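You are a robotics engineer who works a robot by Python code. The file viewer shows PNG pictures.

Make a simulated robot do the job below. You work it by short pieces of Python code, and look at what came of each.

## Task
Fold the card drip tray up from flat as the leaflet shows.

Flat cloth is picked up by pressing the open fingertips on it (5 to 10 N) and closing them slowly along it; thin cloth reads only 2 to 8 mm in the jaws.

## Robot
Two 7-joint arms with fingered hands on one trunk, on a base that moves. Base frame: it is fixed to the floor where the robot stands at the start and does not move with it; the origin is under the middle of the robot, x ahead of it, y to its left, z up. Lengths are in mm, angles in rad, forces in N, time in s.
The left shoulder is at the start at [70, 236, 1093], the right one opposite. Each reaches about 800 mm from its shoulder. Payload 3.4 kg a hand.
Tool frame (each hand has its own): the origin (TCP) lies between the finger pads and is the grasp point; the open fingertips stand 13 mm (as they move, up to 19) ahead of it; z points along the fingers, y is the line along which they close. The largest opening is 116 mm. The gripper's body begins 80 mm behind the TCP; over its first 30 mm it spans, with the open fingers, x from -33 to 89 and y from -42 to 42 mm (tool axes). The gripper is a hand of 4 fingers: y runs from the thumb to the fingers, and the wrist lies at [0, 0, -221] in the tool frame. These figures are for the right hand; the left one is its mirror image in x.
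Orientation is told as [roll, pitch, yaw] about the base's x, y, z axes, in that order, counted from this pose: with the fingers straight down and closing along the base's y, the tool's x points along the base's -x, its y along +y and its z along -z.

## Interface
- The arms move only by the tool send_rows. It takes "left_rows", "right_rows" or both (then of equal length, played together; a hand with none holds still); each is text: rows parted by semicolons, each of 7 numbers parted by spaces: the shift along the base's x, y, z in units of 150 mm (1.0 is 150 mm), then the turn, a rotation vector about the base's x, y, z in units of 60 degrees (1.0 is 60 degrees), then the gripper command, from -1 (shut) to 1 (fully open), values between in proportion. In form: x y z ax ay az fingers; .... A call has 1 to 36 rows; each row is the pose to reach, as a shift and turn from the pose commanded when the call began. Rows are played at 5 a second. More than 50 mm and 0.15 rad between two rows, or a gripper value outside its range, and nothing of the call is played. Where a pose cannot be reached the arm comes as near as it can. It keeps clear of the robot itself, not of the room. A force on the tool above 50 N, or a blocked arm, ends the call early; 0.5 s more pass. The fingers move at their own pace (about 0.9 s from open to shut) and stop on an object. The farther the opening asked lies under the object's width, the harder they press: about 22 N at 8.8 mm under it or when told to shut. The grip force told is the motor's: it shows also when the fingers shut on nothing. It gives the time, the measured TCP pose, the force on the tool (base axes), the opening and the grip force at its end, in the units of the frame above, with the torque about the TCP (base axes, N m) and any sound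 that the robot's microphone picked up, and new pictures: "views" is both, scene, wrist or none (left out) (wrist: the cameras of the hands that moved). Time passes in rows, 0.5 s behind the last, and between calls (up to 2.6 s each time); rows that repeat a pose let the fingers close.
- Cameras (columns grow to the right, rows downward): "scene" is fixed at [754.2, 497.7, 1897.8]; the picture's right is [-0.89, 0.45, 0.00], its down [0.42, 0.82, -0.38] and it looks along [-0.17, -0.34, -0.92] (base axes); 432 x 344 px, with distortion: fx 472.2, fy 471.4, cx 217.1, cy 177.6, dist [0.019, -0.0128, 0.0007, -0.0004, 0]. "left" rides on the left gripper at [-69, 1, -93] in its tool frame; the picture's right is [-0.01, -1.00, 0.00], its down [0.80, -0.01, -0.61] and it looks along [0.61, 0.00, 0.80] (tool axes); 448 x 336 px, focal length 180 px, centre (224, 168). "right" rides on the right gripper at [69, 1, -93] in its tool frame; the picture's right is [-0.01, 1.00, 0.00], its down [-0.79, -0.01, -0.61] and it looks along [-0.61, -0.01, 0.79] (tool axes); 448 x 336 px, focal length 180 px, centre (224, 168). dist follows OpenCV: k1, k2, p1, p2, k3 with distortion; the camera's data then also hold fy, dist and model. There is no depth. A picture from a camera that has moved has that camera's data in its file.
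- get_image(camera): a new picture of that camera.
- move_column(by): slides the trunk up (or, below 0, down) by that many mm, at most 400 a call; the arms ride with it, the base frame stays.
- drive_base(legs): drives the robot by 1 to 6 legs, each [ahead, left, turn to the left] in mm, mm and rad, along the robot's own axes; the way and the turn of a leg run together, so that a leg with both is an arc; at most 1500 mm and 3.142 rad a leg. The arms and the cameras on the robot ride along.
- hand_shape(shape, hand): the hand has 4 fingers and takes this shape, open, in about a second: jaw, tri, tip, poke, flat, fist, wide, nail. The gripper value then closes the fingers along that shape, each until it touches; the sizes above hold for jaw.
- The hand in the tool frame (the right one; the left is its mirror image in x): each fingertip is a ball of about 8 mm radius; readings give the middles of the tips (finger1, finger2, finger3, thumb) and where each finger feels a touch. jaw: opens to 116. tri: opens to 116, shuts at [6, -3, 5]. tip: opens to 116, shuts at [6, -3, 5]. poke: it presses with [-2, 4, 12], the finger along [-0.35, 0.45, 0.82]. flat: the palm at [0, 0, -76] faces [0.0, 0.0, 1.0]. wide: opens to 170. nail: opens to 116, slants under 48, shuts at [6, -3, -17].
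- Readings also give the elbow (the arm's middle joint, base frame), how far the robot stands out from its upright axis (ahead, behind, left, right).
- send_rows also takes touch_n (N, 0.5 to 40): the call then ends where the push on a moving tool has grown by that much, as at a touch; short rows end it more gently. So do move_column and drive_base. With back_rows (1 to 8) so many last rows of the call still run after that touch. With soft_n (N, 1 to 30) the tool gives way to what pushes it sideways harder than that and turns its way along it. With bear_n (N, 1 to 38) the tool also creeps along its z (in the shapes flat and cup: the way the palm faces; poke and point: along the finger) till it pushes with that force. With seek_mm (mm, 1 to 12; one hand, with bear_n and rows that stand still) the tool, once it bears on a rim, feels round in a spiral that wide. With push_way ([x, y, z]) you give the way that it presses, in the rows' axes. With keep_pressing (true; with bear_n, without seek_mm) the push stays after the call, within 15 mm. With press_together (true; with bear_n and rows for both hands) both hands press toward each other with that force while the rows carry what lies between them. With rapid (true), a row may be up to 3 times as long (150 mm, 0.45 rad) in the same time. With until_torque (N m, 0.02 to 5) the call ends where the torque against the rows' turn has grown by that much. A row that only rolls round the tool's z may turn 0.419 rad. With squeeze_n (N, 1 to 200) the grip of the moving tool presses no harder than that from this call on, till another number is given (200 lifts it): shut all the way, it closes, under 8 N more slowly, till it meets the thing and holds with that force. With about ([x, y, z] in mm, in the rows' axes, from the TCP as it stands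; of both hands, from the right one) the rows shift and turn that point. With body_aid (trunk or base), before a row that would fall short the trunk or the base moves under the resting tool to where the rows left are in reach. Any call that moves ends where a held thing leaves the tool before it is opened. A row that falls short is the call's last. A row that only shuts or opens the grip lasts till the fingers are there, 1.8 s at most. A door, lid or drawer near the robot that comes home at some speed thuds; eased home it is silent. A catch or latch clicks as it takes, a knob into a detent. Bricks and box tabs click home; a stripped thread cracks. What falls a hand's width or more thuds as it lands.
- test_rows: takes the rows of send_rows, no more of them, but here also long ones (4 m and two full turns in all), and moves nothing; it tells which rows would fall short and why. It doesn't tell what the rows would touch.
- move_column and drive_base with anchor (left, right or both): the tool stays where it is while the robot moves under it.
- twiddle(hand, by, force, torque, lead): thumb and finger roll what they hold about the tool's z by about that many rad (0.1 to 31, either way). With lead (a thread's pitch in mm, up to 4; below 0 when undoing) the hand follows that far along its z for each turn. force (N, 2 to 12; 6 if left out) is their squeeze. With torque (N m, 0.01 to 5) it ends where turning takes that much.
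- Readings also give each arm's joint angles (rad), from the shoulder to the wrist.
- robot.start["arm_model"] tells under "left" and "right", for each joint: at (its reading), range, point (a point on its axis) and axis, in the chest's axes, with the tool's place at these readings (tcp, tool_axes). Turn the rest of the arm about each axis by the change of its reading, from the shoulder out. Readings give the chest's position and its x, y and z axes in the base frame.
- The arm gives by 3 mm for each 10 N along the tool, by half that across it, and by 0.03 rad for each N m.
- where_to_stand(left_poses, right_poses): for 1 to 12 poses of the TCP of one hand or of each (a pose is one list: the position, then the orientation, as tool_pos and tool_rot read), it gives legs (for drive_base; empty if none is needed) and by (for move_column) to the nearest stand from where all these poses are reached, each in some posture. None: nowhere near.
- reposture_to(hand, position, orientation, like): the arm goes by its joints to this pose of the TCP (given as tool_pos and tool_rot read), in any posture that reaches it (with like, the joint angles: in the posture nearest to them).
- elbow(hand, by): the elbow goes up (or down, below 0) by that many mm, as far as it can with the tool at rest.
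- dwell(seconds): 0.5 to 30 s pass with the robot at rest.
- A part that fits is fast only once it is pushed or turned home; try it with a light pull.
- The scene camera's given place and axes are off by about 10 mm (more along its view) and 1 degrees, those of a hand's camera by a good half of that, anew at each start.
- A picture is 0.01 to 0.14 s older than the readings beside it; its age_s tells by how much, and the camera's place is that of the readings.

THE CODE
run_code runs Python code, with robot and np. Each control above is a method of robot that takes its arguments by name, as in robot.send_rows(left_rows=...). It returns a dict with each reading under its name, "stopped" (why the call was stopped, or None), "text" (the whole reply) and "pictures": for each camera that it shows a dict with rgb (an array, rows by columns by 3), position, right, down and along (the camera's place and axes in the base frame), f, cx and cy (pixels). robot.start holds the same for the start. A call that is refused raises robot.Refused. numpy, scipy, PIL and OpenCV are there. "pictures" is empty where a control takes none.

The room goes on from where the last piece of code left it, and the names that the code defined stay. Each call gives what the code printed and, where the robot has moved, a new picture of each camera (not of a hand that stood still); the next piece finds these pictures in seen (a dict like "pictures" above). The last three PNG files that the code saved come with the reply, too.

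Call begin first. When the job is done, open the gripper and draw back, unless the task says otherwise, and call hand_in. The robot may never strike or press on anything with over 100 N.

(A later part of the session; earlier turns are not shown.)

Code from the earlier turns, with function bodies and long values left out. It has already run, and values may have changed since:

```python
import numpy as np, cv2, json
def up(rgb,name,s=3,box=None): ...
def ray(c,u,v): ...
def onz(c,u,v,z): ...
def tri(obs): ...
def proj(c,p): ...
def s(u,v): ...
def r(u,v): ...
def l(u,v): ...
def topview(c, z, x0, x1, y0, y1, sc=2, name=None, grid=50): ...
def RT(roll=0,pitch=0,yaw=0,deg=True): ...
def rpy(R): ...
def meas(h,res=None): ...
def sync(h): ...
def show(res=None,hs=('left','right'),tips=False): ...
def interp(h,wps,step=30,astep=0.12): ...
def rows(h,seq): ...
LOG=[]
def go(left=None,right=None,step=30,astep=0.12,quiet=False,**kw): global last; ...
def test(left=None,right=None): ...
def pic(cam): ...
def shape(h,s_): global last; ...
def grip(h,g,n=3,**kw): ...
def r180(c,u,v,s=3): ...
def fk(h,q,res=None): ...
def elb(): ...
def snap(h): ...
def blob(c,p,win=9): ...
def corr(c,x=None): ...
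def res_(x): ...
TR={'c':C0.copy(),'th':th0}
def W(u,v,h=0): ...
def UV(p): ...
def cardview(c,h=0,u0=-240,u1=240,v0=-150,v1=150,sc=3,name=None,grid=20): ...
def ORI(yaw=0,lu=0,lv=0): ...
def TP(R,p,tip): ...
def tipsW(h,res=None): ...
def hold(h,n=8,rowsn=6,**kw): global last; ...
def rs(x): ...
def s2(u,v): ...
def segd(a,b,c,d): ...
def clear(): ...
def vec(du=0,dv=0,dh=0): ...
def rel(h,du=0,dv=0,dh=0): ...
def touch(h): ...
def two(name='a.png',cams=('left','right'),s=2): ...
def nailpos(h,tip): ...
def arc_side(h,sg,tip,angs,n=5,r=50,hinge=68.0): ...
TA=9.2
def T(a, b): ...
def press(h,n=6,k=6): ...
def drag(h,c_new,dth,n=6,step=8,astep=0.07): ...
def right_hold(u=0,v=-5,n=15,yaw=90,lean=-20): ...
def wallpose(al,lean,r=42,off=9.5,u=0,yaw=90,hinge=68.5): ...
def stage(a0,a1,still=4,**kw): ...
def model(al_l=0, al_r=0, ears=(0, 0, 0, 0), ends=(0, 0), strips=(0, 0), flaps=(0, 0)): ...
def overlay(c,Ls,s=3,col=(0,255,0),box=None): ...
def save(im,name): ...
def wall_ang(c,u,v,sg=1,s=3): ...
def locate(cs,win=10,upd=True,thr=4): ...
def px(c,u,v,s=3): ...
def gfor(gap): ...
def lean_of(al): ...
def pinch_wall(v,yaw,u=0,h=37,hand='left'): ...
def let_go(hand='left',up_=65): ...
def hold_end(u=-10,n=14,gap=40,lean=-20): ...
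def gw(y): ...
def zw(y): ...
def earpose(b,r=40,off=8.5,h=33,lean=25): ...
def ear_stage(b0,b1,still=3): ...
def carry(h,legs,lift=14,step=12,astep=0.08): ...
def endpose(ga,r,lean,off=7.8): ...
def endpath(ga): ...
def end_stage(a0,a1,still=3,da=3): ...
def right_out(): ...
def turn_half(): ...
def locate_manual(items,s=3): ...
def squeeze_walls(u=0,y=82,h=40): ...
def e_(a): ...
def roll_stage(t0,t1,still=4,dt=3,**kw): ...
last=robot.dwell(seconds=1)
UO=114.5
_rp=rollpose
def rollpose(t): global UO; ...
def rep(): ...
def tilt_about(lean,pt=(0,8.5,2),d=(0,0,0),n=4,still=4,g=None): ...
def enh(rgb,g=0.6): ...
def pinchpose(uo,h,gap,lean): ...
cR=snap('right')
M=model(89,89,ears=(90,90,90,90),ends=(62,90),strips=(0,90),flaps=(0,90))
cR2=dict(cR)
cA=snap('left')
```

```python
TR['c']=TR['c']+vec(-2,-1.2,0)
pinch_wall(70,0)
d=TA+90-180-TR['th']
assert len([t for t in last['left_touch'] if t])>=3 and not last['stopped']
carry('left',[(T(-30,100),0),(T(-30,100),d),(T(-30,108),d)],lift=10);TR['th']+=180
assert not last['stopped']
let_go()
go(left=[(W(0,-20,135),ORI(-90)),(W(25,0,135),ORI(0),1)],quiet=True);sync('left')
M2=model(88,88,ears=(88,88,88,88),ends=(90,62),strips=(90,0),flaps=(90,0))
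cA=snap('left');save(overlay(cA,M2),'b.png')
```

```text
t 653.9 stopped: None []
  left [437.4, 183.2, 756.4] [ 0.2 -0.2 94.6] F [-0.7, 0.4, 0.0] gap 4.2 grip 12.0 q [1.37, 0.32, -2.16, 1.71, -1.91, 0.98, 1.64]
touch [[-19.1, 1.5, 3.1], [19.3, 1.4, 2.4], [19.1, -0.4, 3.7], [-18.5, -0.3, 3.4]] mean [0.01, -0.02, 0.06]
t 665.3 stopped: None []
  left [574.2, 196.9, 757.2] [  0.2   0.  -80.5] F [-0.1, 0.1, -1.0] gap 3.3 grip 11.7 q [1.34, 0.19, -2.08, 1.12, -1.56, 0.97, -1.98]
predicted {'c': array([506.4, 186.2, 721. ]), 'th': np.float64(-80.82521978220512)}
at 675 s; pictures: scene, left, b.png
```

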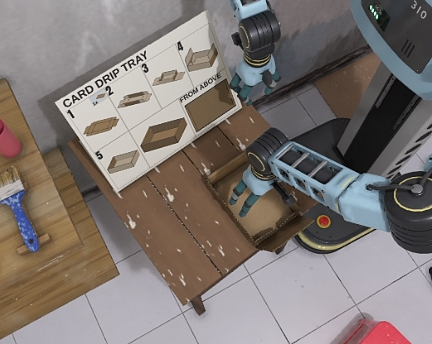

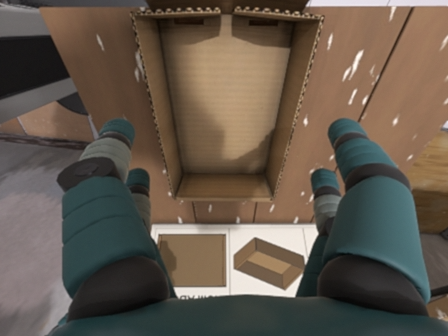

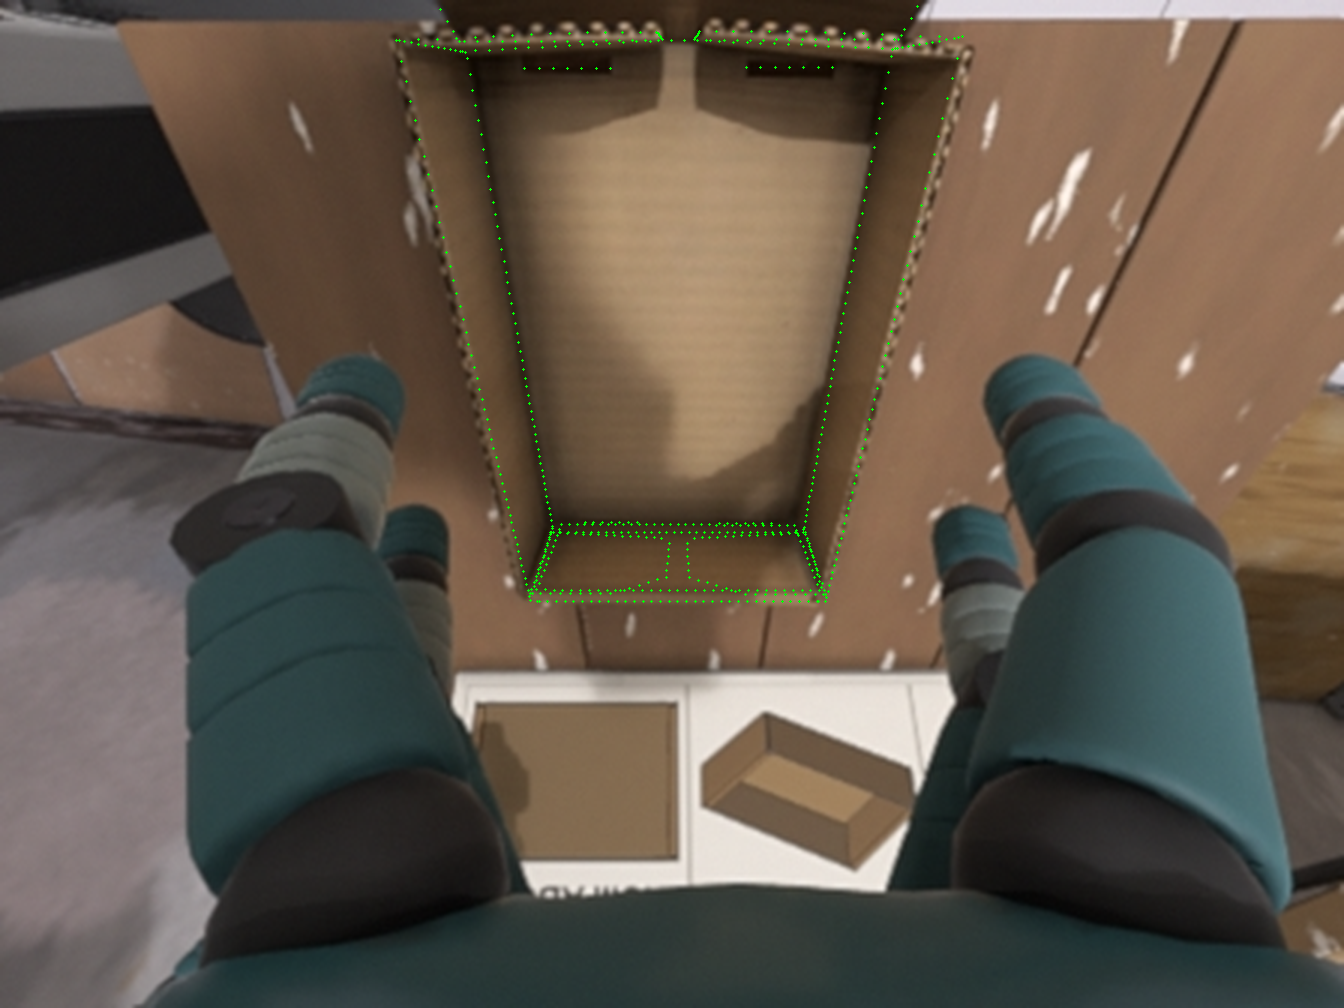

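```python
locate_manual([(cA,(95.7,36.2,.5),(567,65)),(cA,(95.7,-36.2,.5),(790,72)),(cA,(-100,0,50),(675,598))])
go(left=[(W(0,0,125),ORI(0))],quiet=True)
shape('left','wide');grip('left',1,5)
squeeze_walls(y=79)
cA=snap('left');save(overlay(cA,M2),'a.png')
cardview(corr(cA),h=49.3,v0=-100,v1=100,u0=-140,u1=140,sc=4,grid=10,name='b.png')
```

```text
card [506.  185.6  98.7] res [-0.4  0.9  0.1 -0.5  0.3 -0.5]
wide [[-19.0, 92.3, -11.5], [18.9, 93.8, -12.8], [18.8, -92.1, -11.4], [-18.8, -94.5, -14.1]] 168.7
left 1 [[-18.8, 92.6, -12.3], [18.9, 93.8, -12.8], [19.4, -93.1, -12.9], [-18.8, -94.5, -14.1]] gap 168.9 grip 0.1
t 682.7 stopped: None []
  left [504.1, 184.3, 758.1] [ 0.1  0.  98.4] F [0.3, 0.3, 0.1] gap 154.8 grip 4.8 q [1.42, 0.23, -2.2, 1.46, -1.67, 0.9, 1.45]
touch [[-18.6, 70.3, -12.1], [18.8, 70.1, -12.3], [17.7, -70.7, -12.6], [-18.3, -71.9, -12.6]] mean [0.04, -0.22, -0.43]
[[ 19.   82.8  41. ]
 [-20.4  85.8  42. ]
 [-20.4 -80.   41.4]
 [ 16.6 -82.1  43.2]]
at 686 s; pictures: scene, left, a.png, b.png
```

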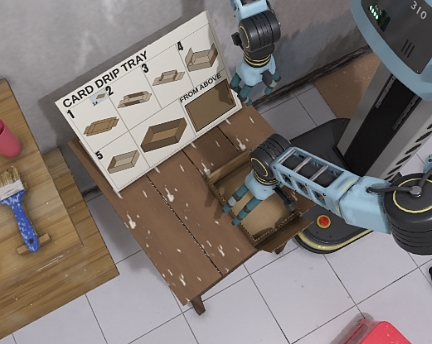

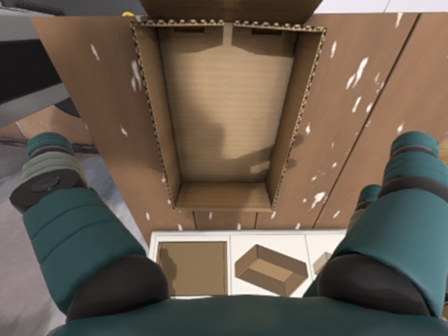

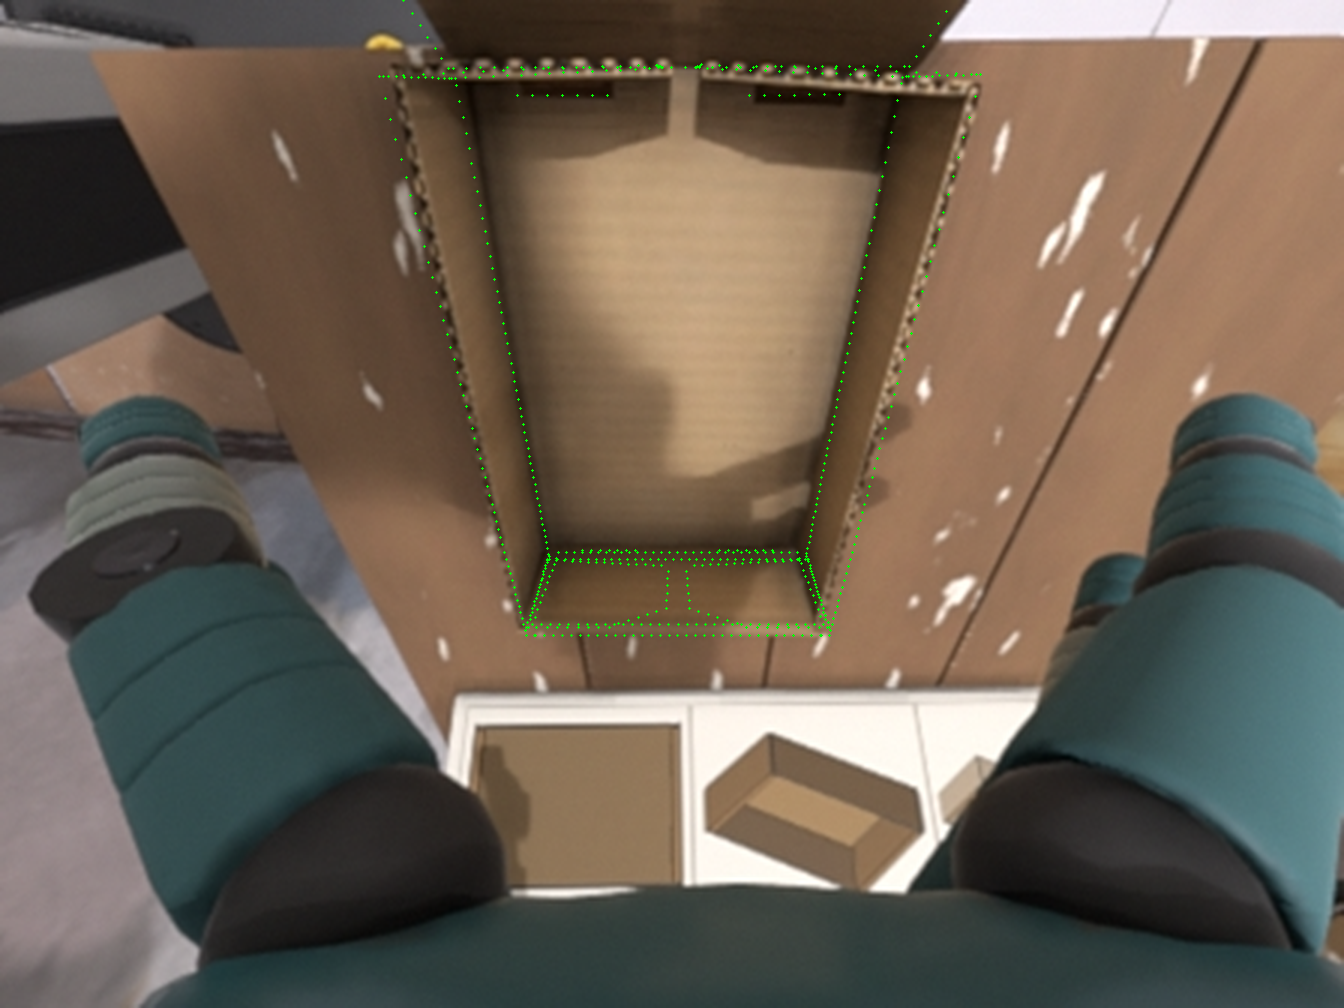

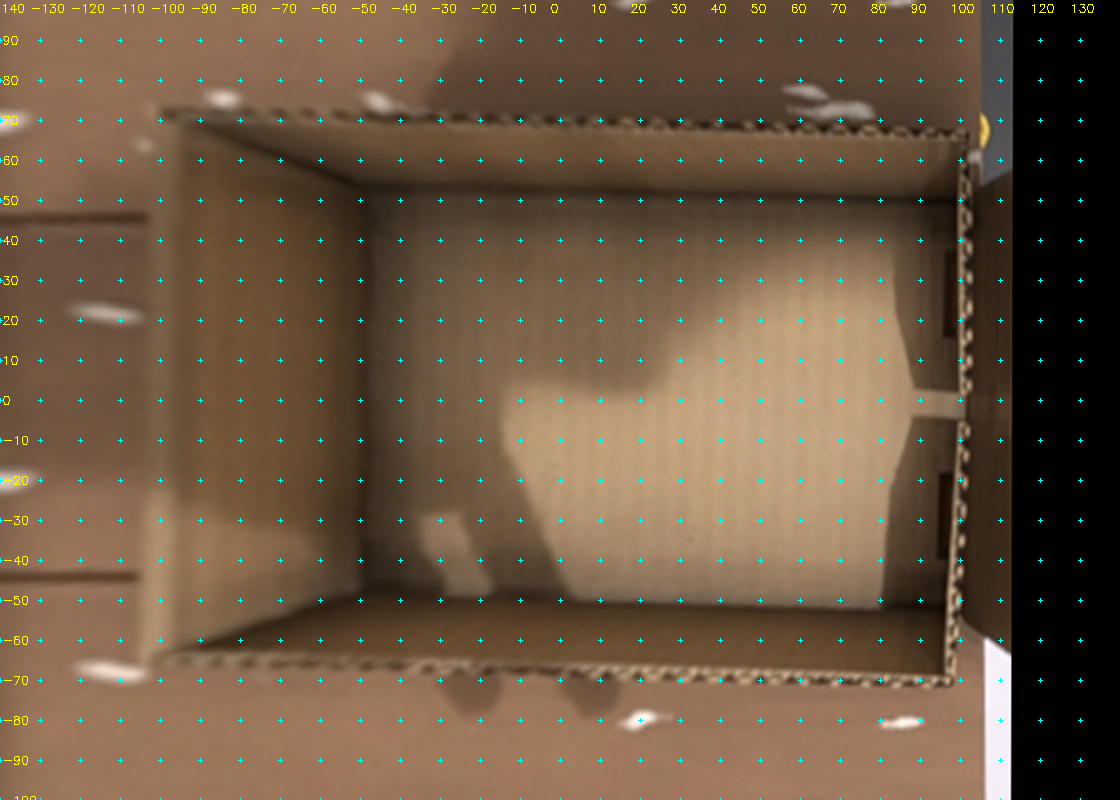

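```python
TR['c']=TR['c']+vec(-0.3,0.8,0);TR['th']-=1.7
go(left=[(W(90,0,150),ORI(-30,5,0)),(W(190,0,160),ORI(-90,20,0))],quiet=True);sync('left')
shape('left','jaw');grip('left',gfor(90),5,squeeze_n=200)
hold_end(u=-23,n=18,lean=-19)
def rollpose(t):
    global UO
    UO=114.5;return _rp(t)
p,R,g=rollpose(-45)
go(left=[(W(230,0,130),ORI(-90,35,0),g),(p+vec(25,0,0),R,g),(p,R,g)],step=20);sync('left');print(tipsW('left'))
roll_stage(-45,0);roll_stage(0,45);roll_stage(45,80);two('a.png')
```

```text
jaw [[-19.2, 68.3, 3.7], [19.3, 67.4, 3.4], [18.5, -68.1, 3.7], [-19.0, -67.5, 3.7]] 114.5
left 0.5517241379310345 [[-18.9, 53.0, 4.6], [18.5, 52.6, 4.4], [19.2, -54.1, 5.1], [-19.5, -53.5, 5.7]] gap 89.8 grip 0.1
t 697.7 stopped: None []
  right [508.5, 180.3, 740.2] [ -0.2 -18.7  96.9] F [-1.6, -0.2, 19.2] gap 39.2 grip 0.1 q [1.17, 0.14, -1.94, 1.19, -1.6, 0.76, 0.93]
[[-21.8  25.8   8.2]
 [ 13.9  24.3  20.1]
 [ 14.3 -30.1  22.4]
 [-21.4 -30.    9.1]]
right arm axis to leaflet top: 156
t 701.3 stopped: None []
  left [480.9, 387.6, 746.1] [-52.   -0.1   7.2] F [0.1, 0.9, -1.0] gap 89.9 grip 0.1 q [0.96, 1.03, -1.91, 1.24, -0.23, 0.82, -2.27]
[[232.9 -19.2 -19.5]
 [232.7  18.2 -19.1]
 [166.4  18.8  64.6]
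 [166.5 -19.9  63.7]]
0 F None grip 0.0 gap 83.1 R None stopped in row 16 (left hand): the held thing left the tool; the commanded pose is now the measured one [None, None, None, [-22.9, -56.0, 12.1]] []
   [197.7 -19.4  14.6 197.6  18.4  13.6 131.1  18.3  86.3 130.  -19.3  87.1]
45 F [-0.64, 2.29, 1.59] grip 0.2 gap 55.9 R [-1.63, -0.78, 18.75] None [None, None, [17.2, -38.7, 13.4], [-19.5, -39.9, 13.4]] []
   [142.4 -19.2  48.  143.2  18.9  47.7  81.5  19.1  85.7  80.7 -18.9  86.8]
80 F [0.42, 0.98, 1.96] grip 0.0 gap 40.7 R [-1.83, 0.75, 17.43] None [None, None, [20.4, -31.3, 14.0], None] []
   [119.2 -19.   51.9 118.   19.2  52.2  65.   20.1  70.   64.4 -19.1  70.6]
at 712 s; pictures: scene, right, left, a.png
```

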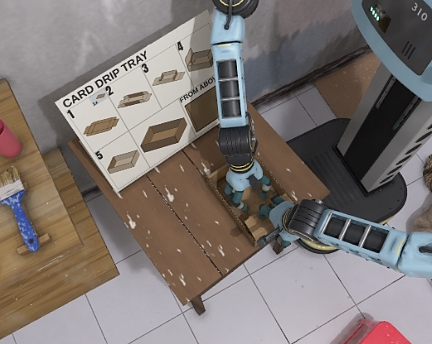

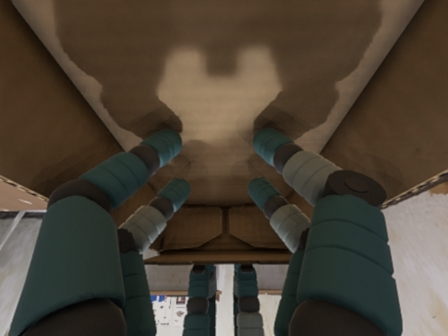

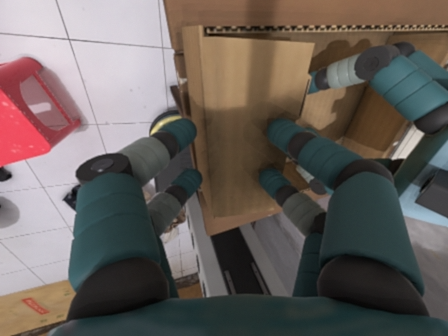

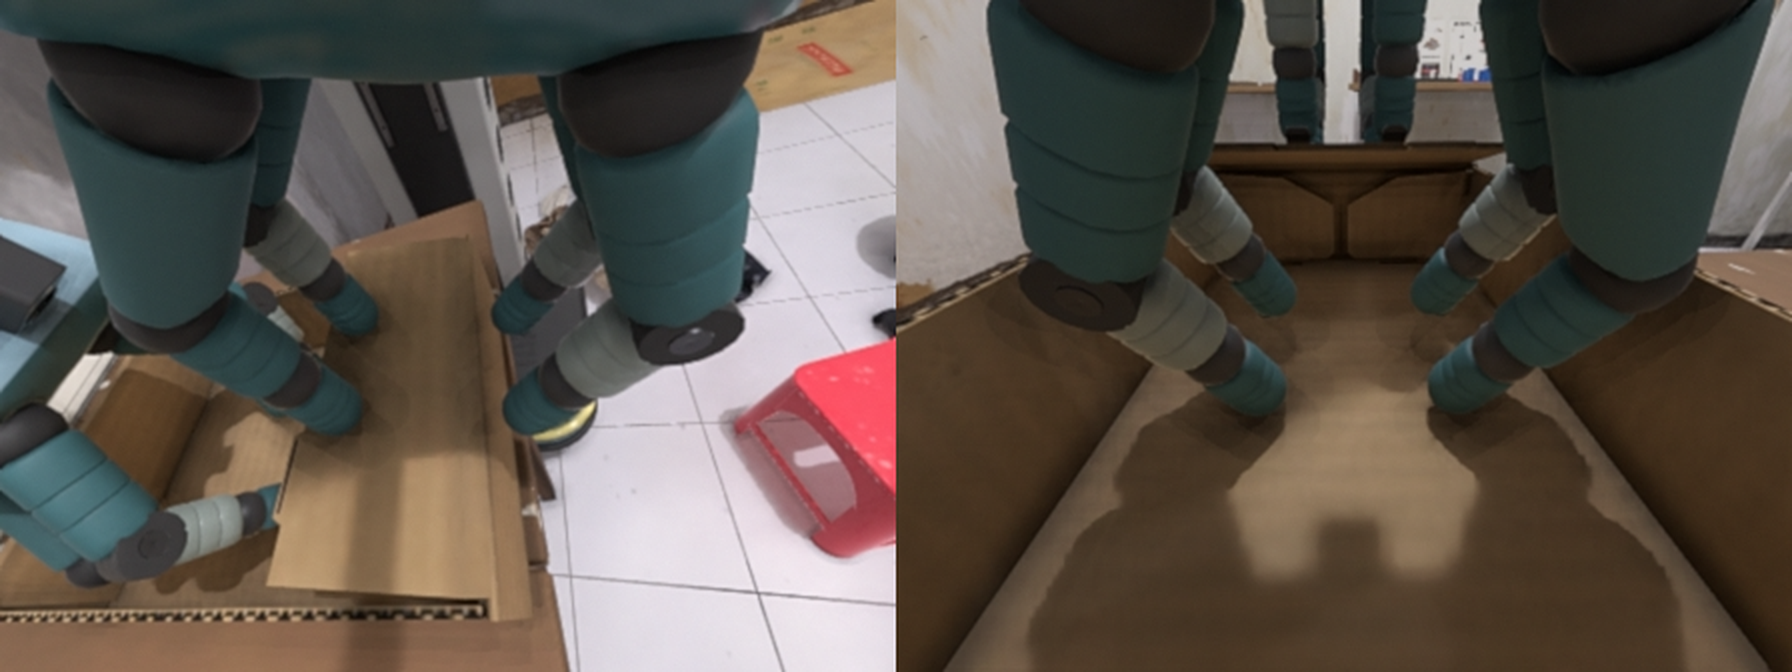

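```python
def ok():
    F=last.get('left_mean force') or last['left_contact_force']
    return np.linalg.norm(F)<7
roll_stage(80,100)
if ok(): roll_stage(100,120)
two('a.png')
if ok():
    go(left=[pinchpose(116,27,37,8)+(5,),(None,None,None,3)],quiet=True);rep()
if ok():
    go(left=[pinchpose(116.5,22,36,4)+(4,),(None,None,None,3)],quiet=True);rep()
if ok():
    go(left=[pinchpose(116,16,32,2)+(4,),pinchpose(115,12.5,29,2)+(4,),(None,None,None,4)],quiet=True);rep()
two('b.png')
```

```text
100 F None grip 0.1 gap 38.2 R None stopped in row 4 (left hand): the held thing left the tool; the commanded pose is now the measured one [None, None, [19.5, -31.3, 14.3], [-17.7, -28.6, 14.8]] []
   [117.9 -19.4  50.9 116.8  18.8  51.4  62.2  18.1  67.1  64.2 -18.7  67.4]
120 F [-0.12, 1.87, 2.57] grip 1.0 gap 36.5 R [-0.8, 0.86, 17.54] None [[-19.3, 17.0, 6.3], None, [18.6, -20.3, 9.2], None] []
   [113.  -19.9  33.9 112.6  19.   34.   66.1  18.7  44.6  64.3 -18.8  44.8]
F [-0.06, 0.17, 2.93] grip 0.0 gap 37.6 None [None, None, [18.3, -23.3, 10.0], [-18.4, -22.3, 10.4]] []
   [113.4 -20.6  27.4 115.   17.6  27.4  62.6  17.8  35.1  61.2 -19.1  35.3]
F [0.16, -0.04, 2.97] grip 0.0 gap 36.5 None [None, None, [19.1, -20.8, 8.6], [-17.8, -20.9, 9.2]] []
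   [113.8 -21.4  23.8 115.5  16.8  23.9  62.6  16.9  27.8  63.3 -19.6  27.5]
F [0.0, 0.38, 3.06] grip 0.0 gap 28.8 None [[-18.8, 14.2, 4.4], [19.9, 14.7, 3.9], [19.3, -16.2, 6.7], [-18.5, -14.7, 6.9]] []
   [112.5 -20.3  13.6 113.2  17.6  13.3  71.7  18.6  15.   70.9 -18.8  15.2]
at 722 s; pictures: scene, left, a.png, b.png
```

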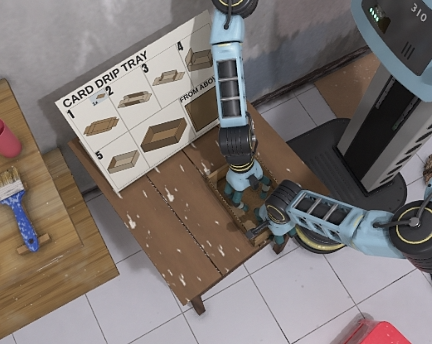

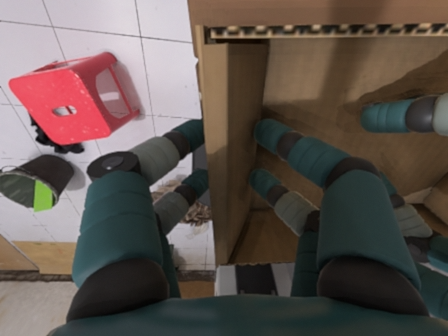

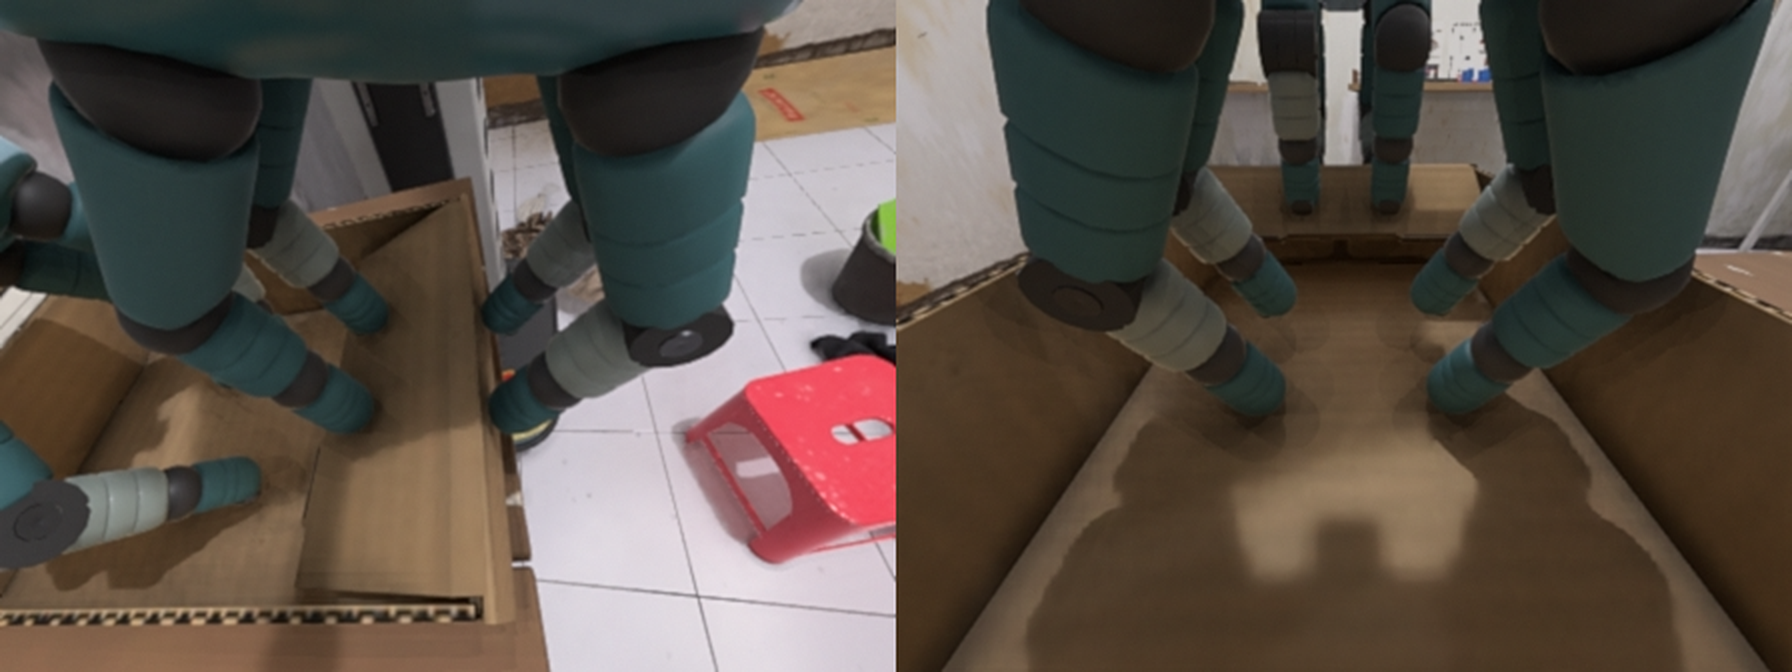

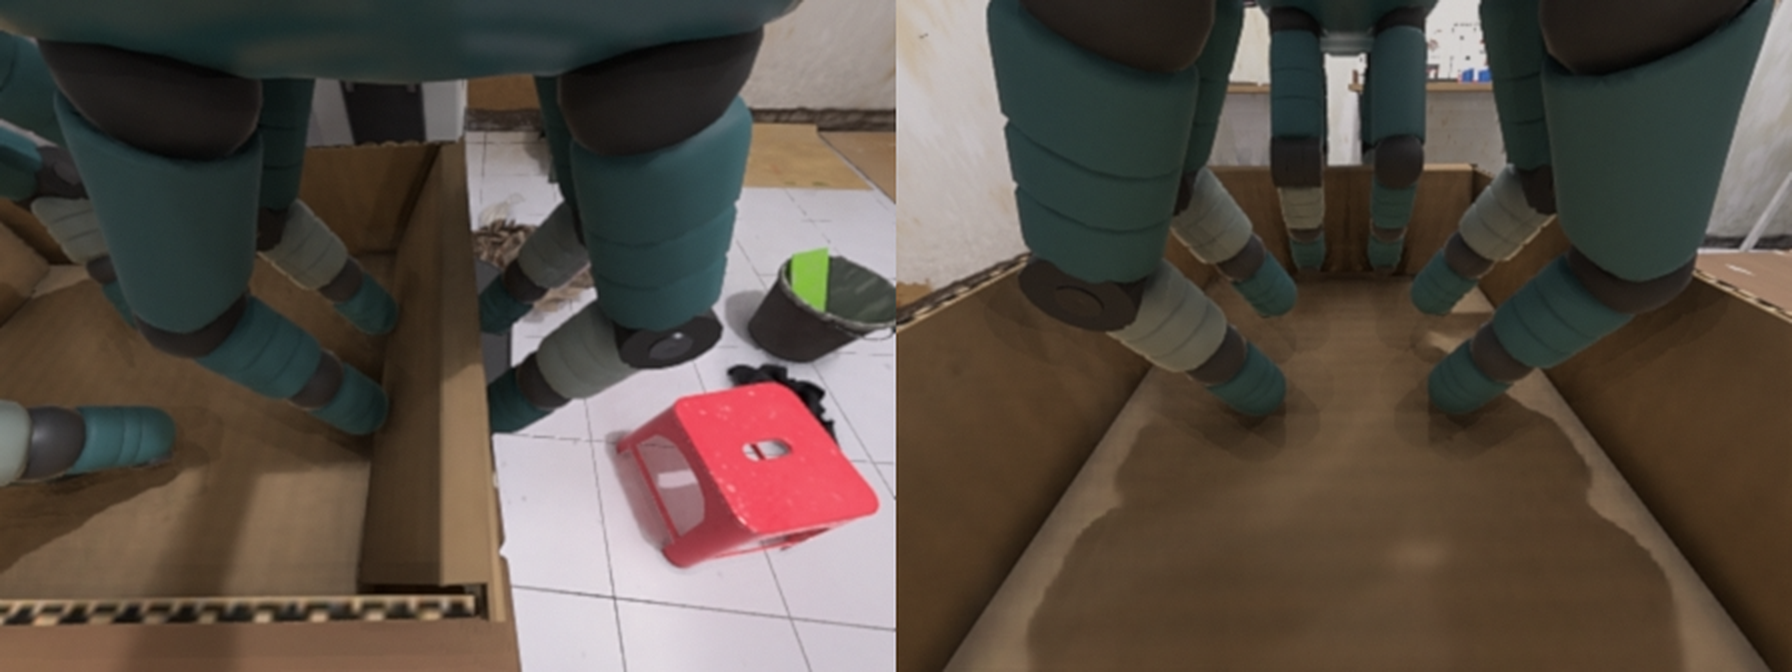

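```python
for uo,gap in((115.5,22),(114.5,16),(113.5,11)):
    go(left=[pinchpose(uo,12,gap,3)+(4,),(None,None,None,4)],quiet=True);rep()
    F=last.get('left_mean force') or last['left_contact_force']
    if np.linalg.norm(F)>14 or 'click' in last['text']: break
two('a.png')
```

```text
F [0.94, -2.27, -0.01] grip 9.3 gap 24.8 None [[-19.0, 11.6, 4.1], [18.2, 11.1, 4.9], [19.4, -13.1, 6.4], [-18.2, -12.6, 5.2]] []
   [112.9 -18.   13.2 112.5  18.6  13.2  76.6  19.4  15.   77.2 -17.9  15.4]
F [0.01, 3.47, -0.93] grip 11.1 gap 16.3 stopped in row 7 (left hand): the held thing left the tool; the commanded pose is now the measured one [[-18.2, 4.4, 2.0], [19.3, 5.4, 2.2], [18.9, -5.1, 2.1], [-18.4, -4.9, 2.4]] ['heard: click, click']
   [109.6 -19.1  12.7 110.4  18.5  12.5  89.   19.2  12.4  89.2 -18.2  13.8]
at 726 s; pictures: scene, left, a.png
```

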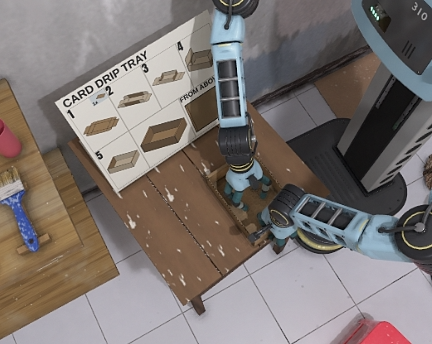

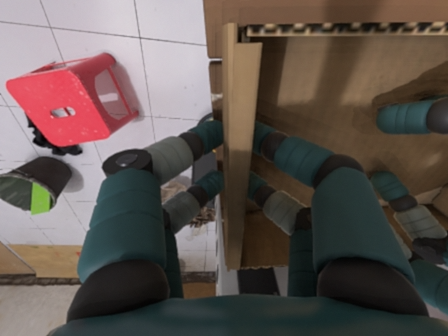

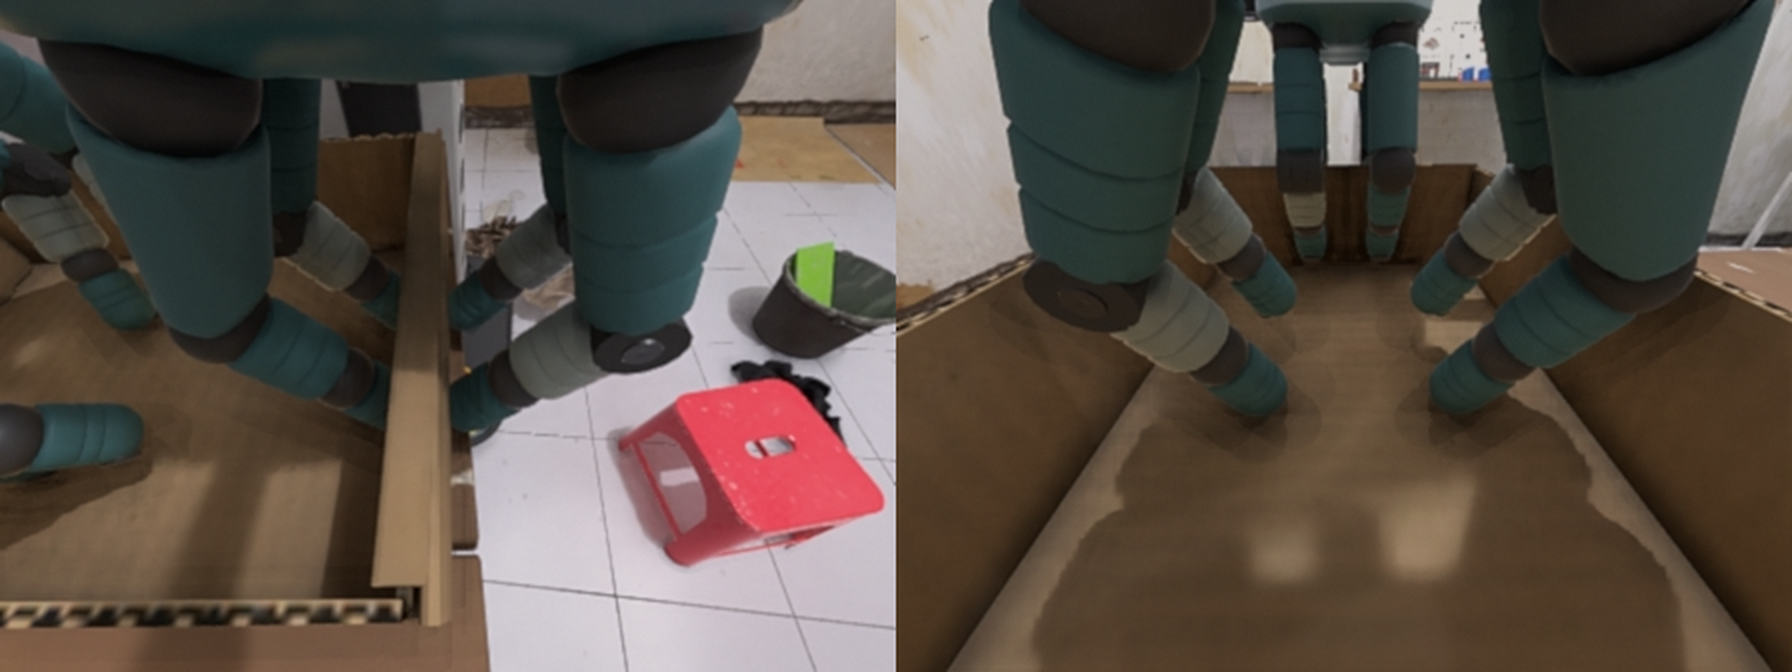

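```python
sync('left')
go(left=[(rel('left',1,0,0),None,gfor(40),6),(None,None,None,4)],quiet=True);rep();sync('left')
go(left=[(rel('left',0,0,60),None),(W(140,0,150),ORI(-60,5,0),1)],step=15,quiet=True);rep();sync('left')
M3=model(90,90,ears=(90,90,90,90),ends=(90,90),strips=(90,90),flaps=(90,90))
cR=snap('right');cR2=dict(cR);cR2['rgb']=enh(cR['rgb'],0.5);up(cR2['rgb'],'c.png',9,(150,185,300,270))
right_out();sync('left')
go(left=[(W(60,0,150),ORI(0)),(W(45,0,120),ORI(0),1)],quiet=True);sync('left')
cA=snap('left');up(cA['rgb'],'a.png',3)
cardview(corr(cA),h=49.3,v0=-100,v1=100,u0=-140,u1=140,sc=4,grid=10,name='b.png')
print([ (i,[l_ for l_ in t.split('\n') if 'heard' in l_]) for i,t in enumerate(LOG) if 'heard' in t],len(LOG))
```

```text
F [0.07, 0.06, -0.05] grip 0.0 gap 40.0 None None []
   [128.3 -19.3   8.3 128.5  19.8   9.6  72.9  19.2  12.3  73.2 -17.6  13.3]
F None grip 0.0 gap 116.0 None None []
   [205.   15.6 138.4 188.2  49.1 138.8  73.7 -18.8 149.1  91.3 -49.9 148. ]
right arm axis to leaflet top: 192
[(199, ['heard: click, click, click, click']), (201, ['heard: click, click']), (233, ['heard: click, click'])] 238
at 738 s; pictures: scene, right, left, c.png, a.png, b.png
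```

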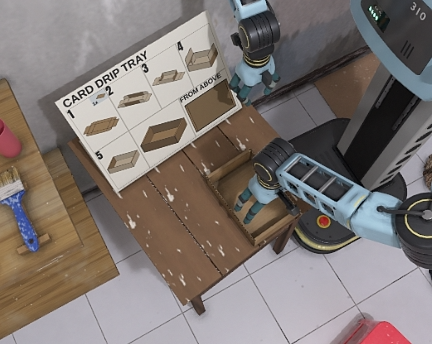

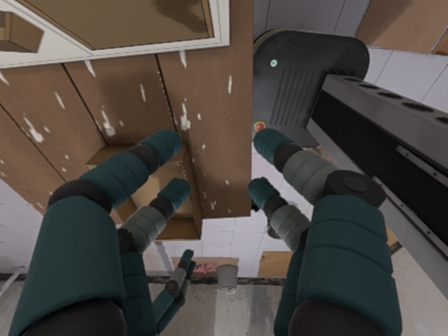

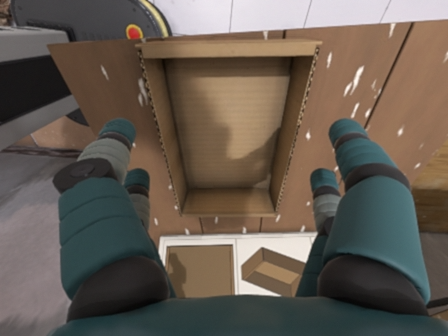

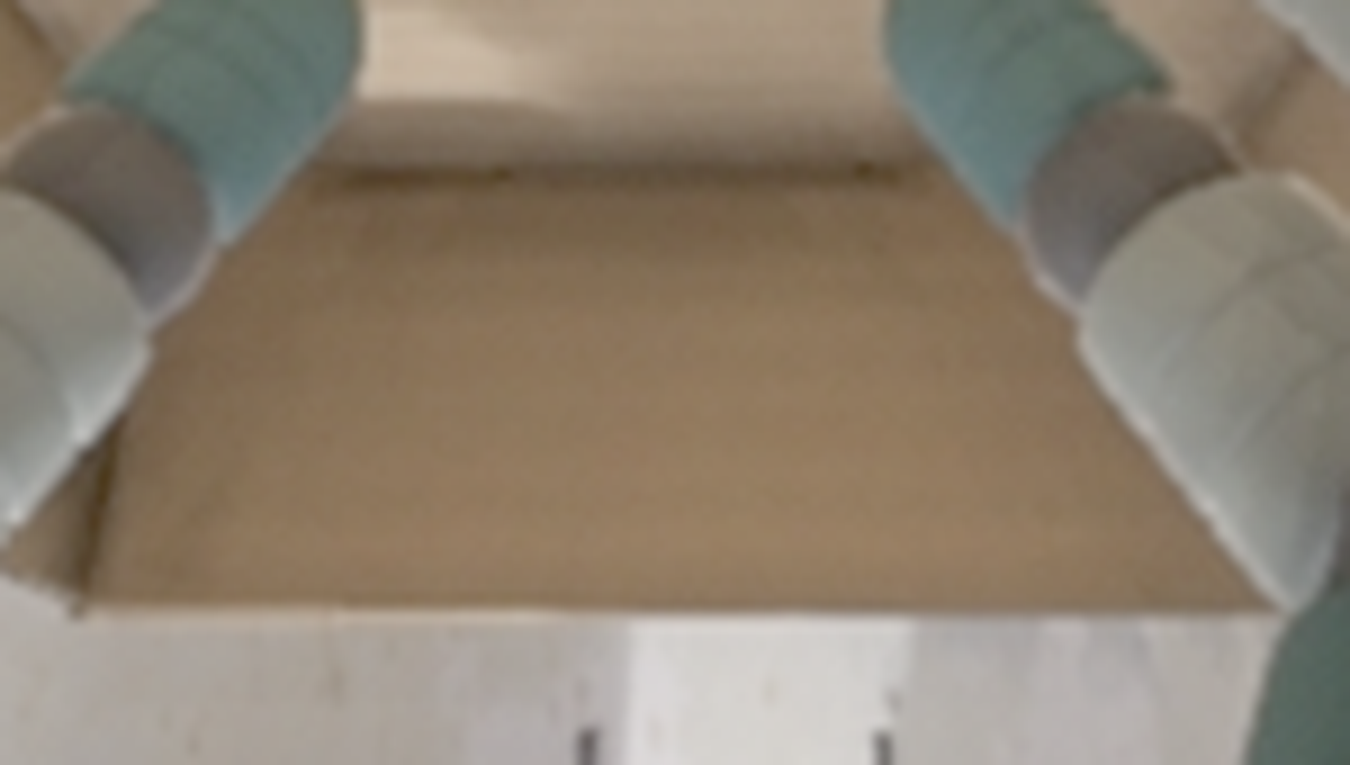

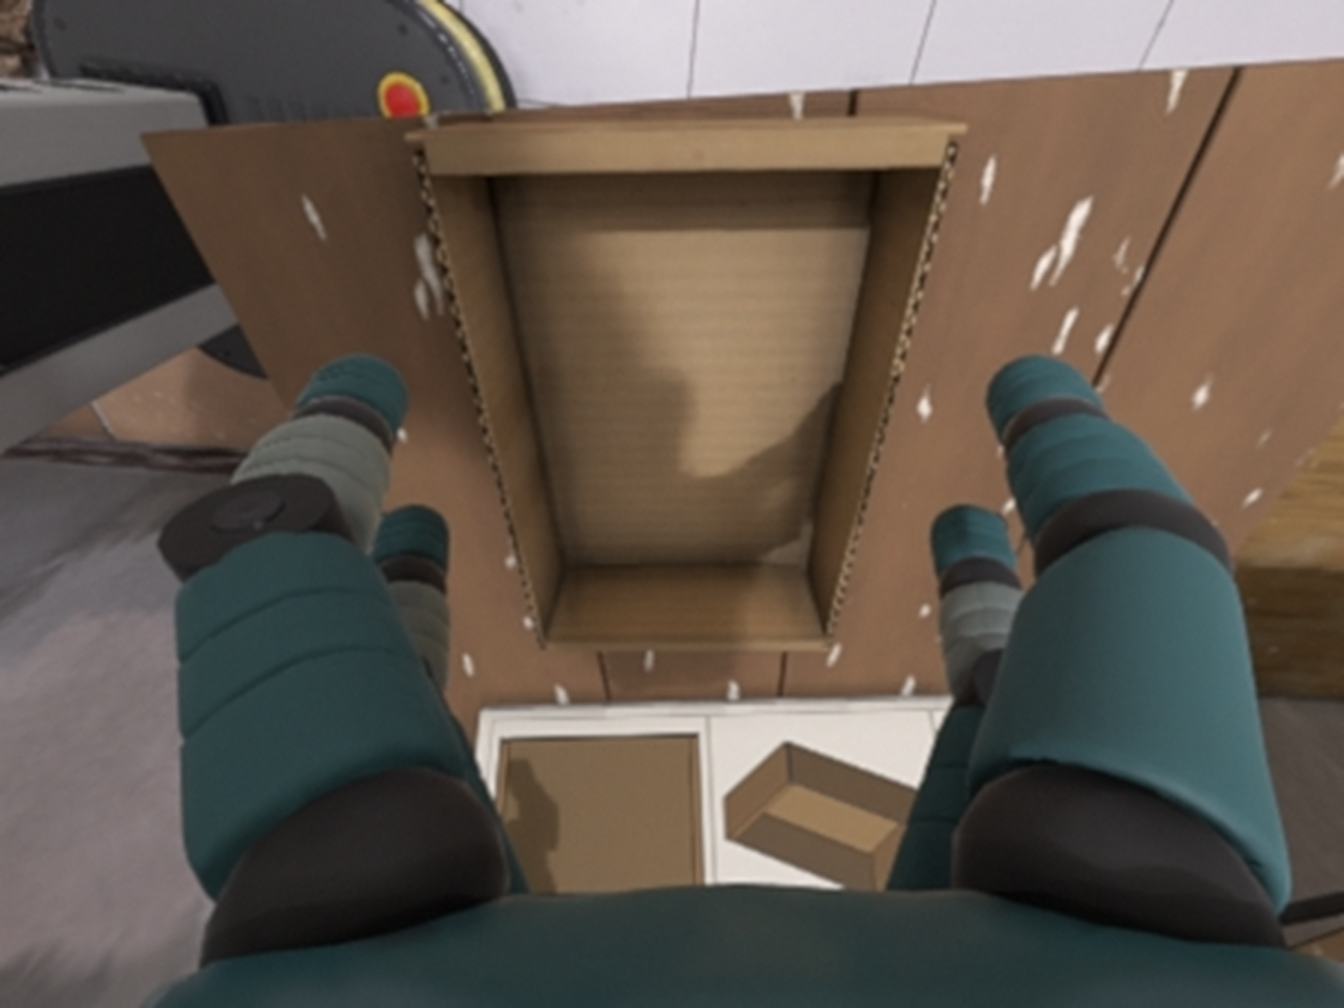

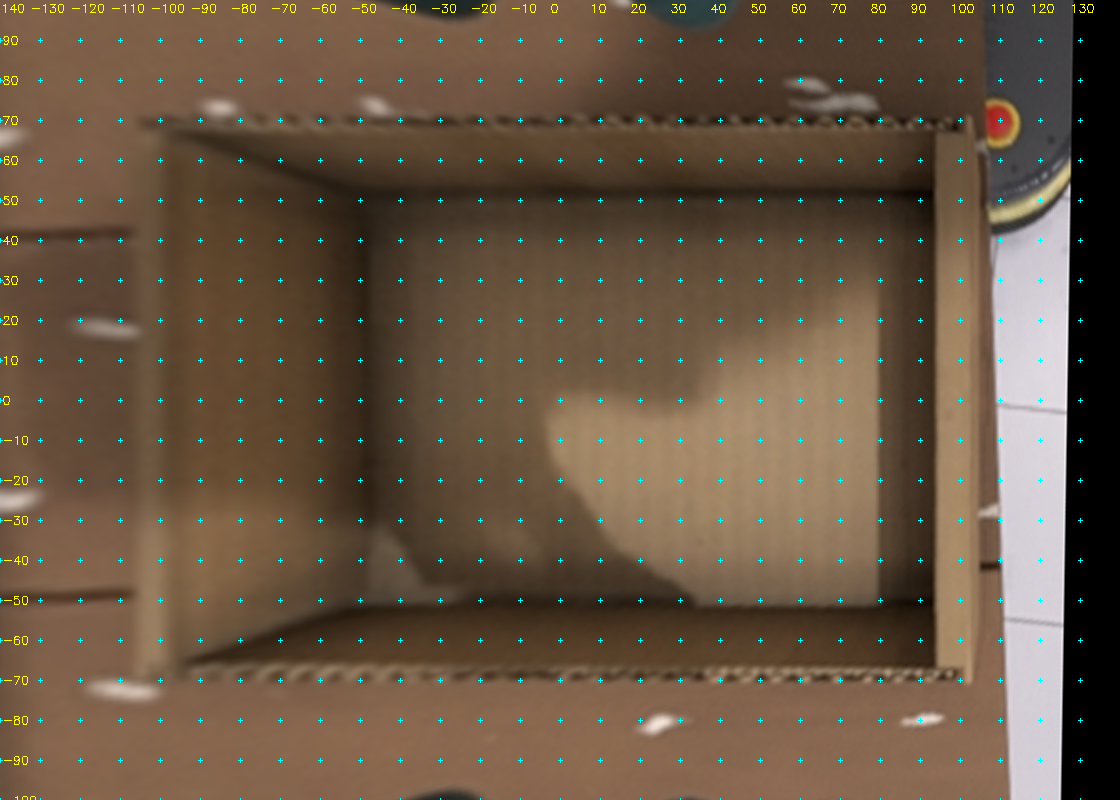

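```python
TR['c']=TR['c']+vec(-1,0.5,0)
go(left=[(W(0,0,125),ORI(0))],quiet=True)
shape('left','wide');grip('left',1,5);sync('left')
R=ORI(0);h=38
go(left=[(TP(R,W(0,0,h+50),[0,0,zw(93)]),R,1),(TP(R,W(0,0,h),[0,0,zw(93)]),R,1)],step=15,quiet=True)
go(left=[(TP(R,W(0,0,h),[0,0,zw(yy)]),R,gw(yy)) for yy in np.linspace(93,79,6)]+[(None,None,None,4)],squeeze_n=5);rep()
d=4.2-TR['th']
carry('left',[((520,150),0),((530,139),d)],lift=3,step=8,astep=0.06);rep()
```

```text
wide [[-19.2, 94.6, -13.3], [18.9, 93.5, -12.7], [18.9, -93.7, -12.3], [-18.3, -92.5, -13.8]] 168.5
left 1 [[-19.2, 94.6, -13.3], [18.9, 93.5, -12.7], [18.5, -93.6, -13.7], [-18.3, -92.5, -13.8]] gap 168.6 grip 0.1
t 745.6 stopped: None []
  left [503.9, 184.4, 756.6] [-0.1  0.  97.1] F [0.2, 0.7, -0.2] gap 149.8 grip 5.4 q [1.34, 0.29, -2.06, 1.47, -1.77, 1.0, 1.42]
F [0.14, 0.14, -0.12] grip 5.4 gap 149.8 None [[-18.3, 70.2, -14.8], [19.5, 69.6, -14.5], [19.4, -69.6, -15.7], [-17.8, -70.1, -14.0]] []
   [ 18.9  81.6  40.3 -18.8  82.5  40.2 -18.7 -79.9  40.   18.6 -79.8  41.6]
t 754.1 stopped: None []
  left [530.4, 139.0, 758.1] [ 0.2 -0.1  4.6] F [0.0, -0.6, -0.4] gap 148.6 grip 5.3 q [1.32, 0.1, -2.06, 1.22, -1.66, 1.01, -0.29]
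predicted {'c': array([530.1, 138.1, 721. ]), 'th': np.float64(4.5335944260328915)}
F None grip 5.3 gap 148.6 None [[-19.0, 68.9, -13.0], [18.6, 68.5, -13.0], [19.6, -69.8, -14.1], [-18.4, -69.8, -13.8]] []
   [ 19.4  81.4  41.5 -19.2  81.5  42.8 -18.7 -79.9  41.1  18.6 -81.4  41.9]
at 754 s; pictures: scene, left
```

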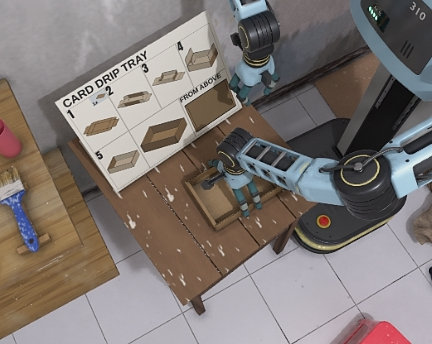

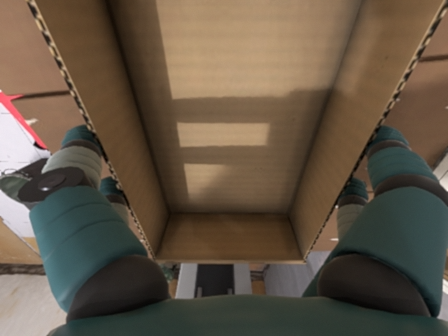

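```python
go(left=[(rel('left',0,0,-1.5),None,None,3),(None,None,None,3)],quiet=True);rep()
sync('left');go(left=[(rel('left',0,0,-4),None,1,5),(None,None,None,3)],quiet=True);rep();sync('left')
go(left=[(rel('left',0,0,60),None),(W(45,0,120),ORI(0))],step=15,quiet=True);rep();sync('left')
cA=snap('left')
go(left=[(W(-20,0,100),ORI(0,10,0))],quiet=True);cB=snap('left')
go(left=[(W(0,0,120),ORI(90)),(W(20,0,100),ORI(180,-10,0))],quiet=True);cC=snap('left')
save(overlay(cA,M3),'a.png')
up(np.vstack([np.rot90(enh(c['rgb'],0.6)[40:260,80:370],2) for c in(cB,cC)]),'b.png',4)
cardview(corr(cA),h=49.3,v0=-100,v1=100,u0=-140,u1=140,sc=4,grid=10,name='c.png')
```

```text
F [-0.08, 0.52, 1.64] grip 4.8 gap 148.2 None [[-19.3, 69.8, -14.2], [19.4, 68.3, -13.6], [19.2, -69.3, -13.8], [-17.8, -70.1, -14.3]] []
   [ 19.7  82.7  40.3 -18.9  82.7  41.5 -18.4 -78.6  39.7  18.9 -80.1  40.6]
F [-0.08, 0.05, -0.01] grip 0.0 gap 166.0 None None []
   [ 20.3  94.   41.8 -17.3  94.7  43.1 -17.5 -89.8  41.8  18.6 -92.3  43.5]
F None grip 0.0 gap 166.0 None None []
   [ 64.6  93.8 129.3  26.1  94.6 131.5  24.7 -89.6 131.5  60.7 -92.5 133. ]
at 767 s; pictures: scene, left, a.png, b.png, c.png
```

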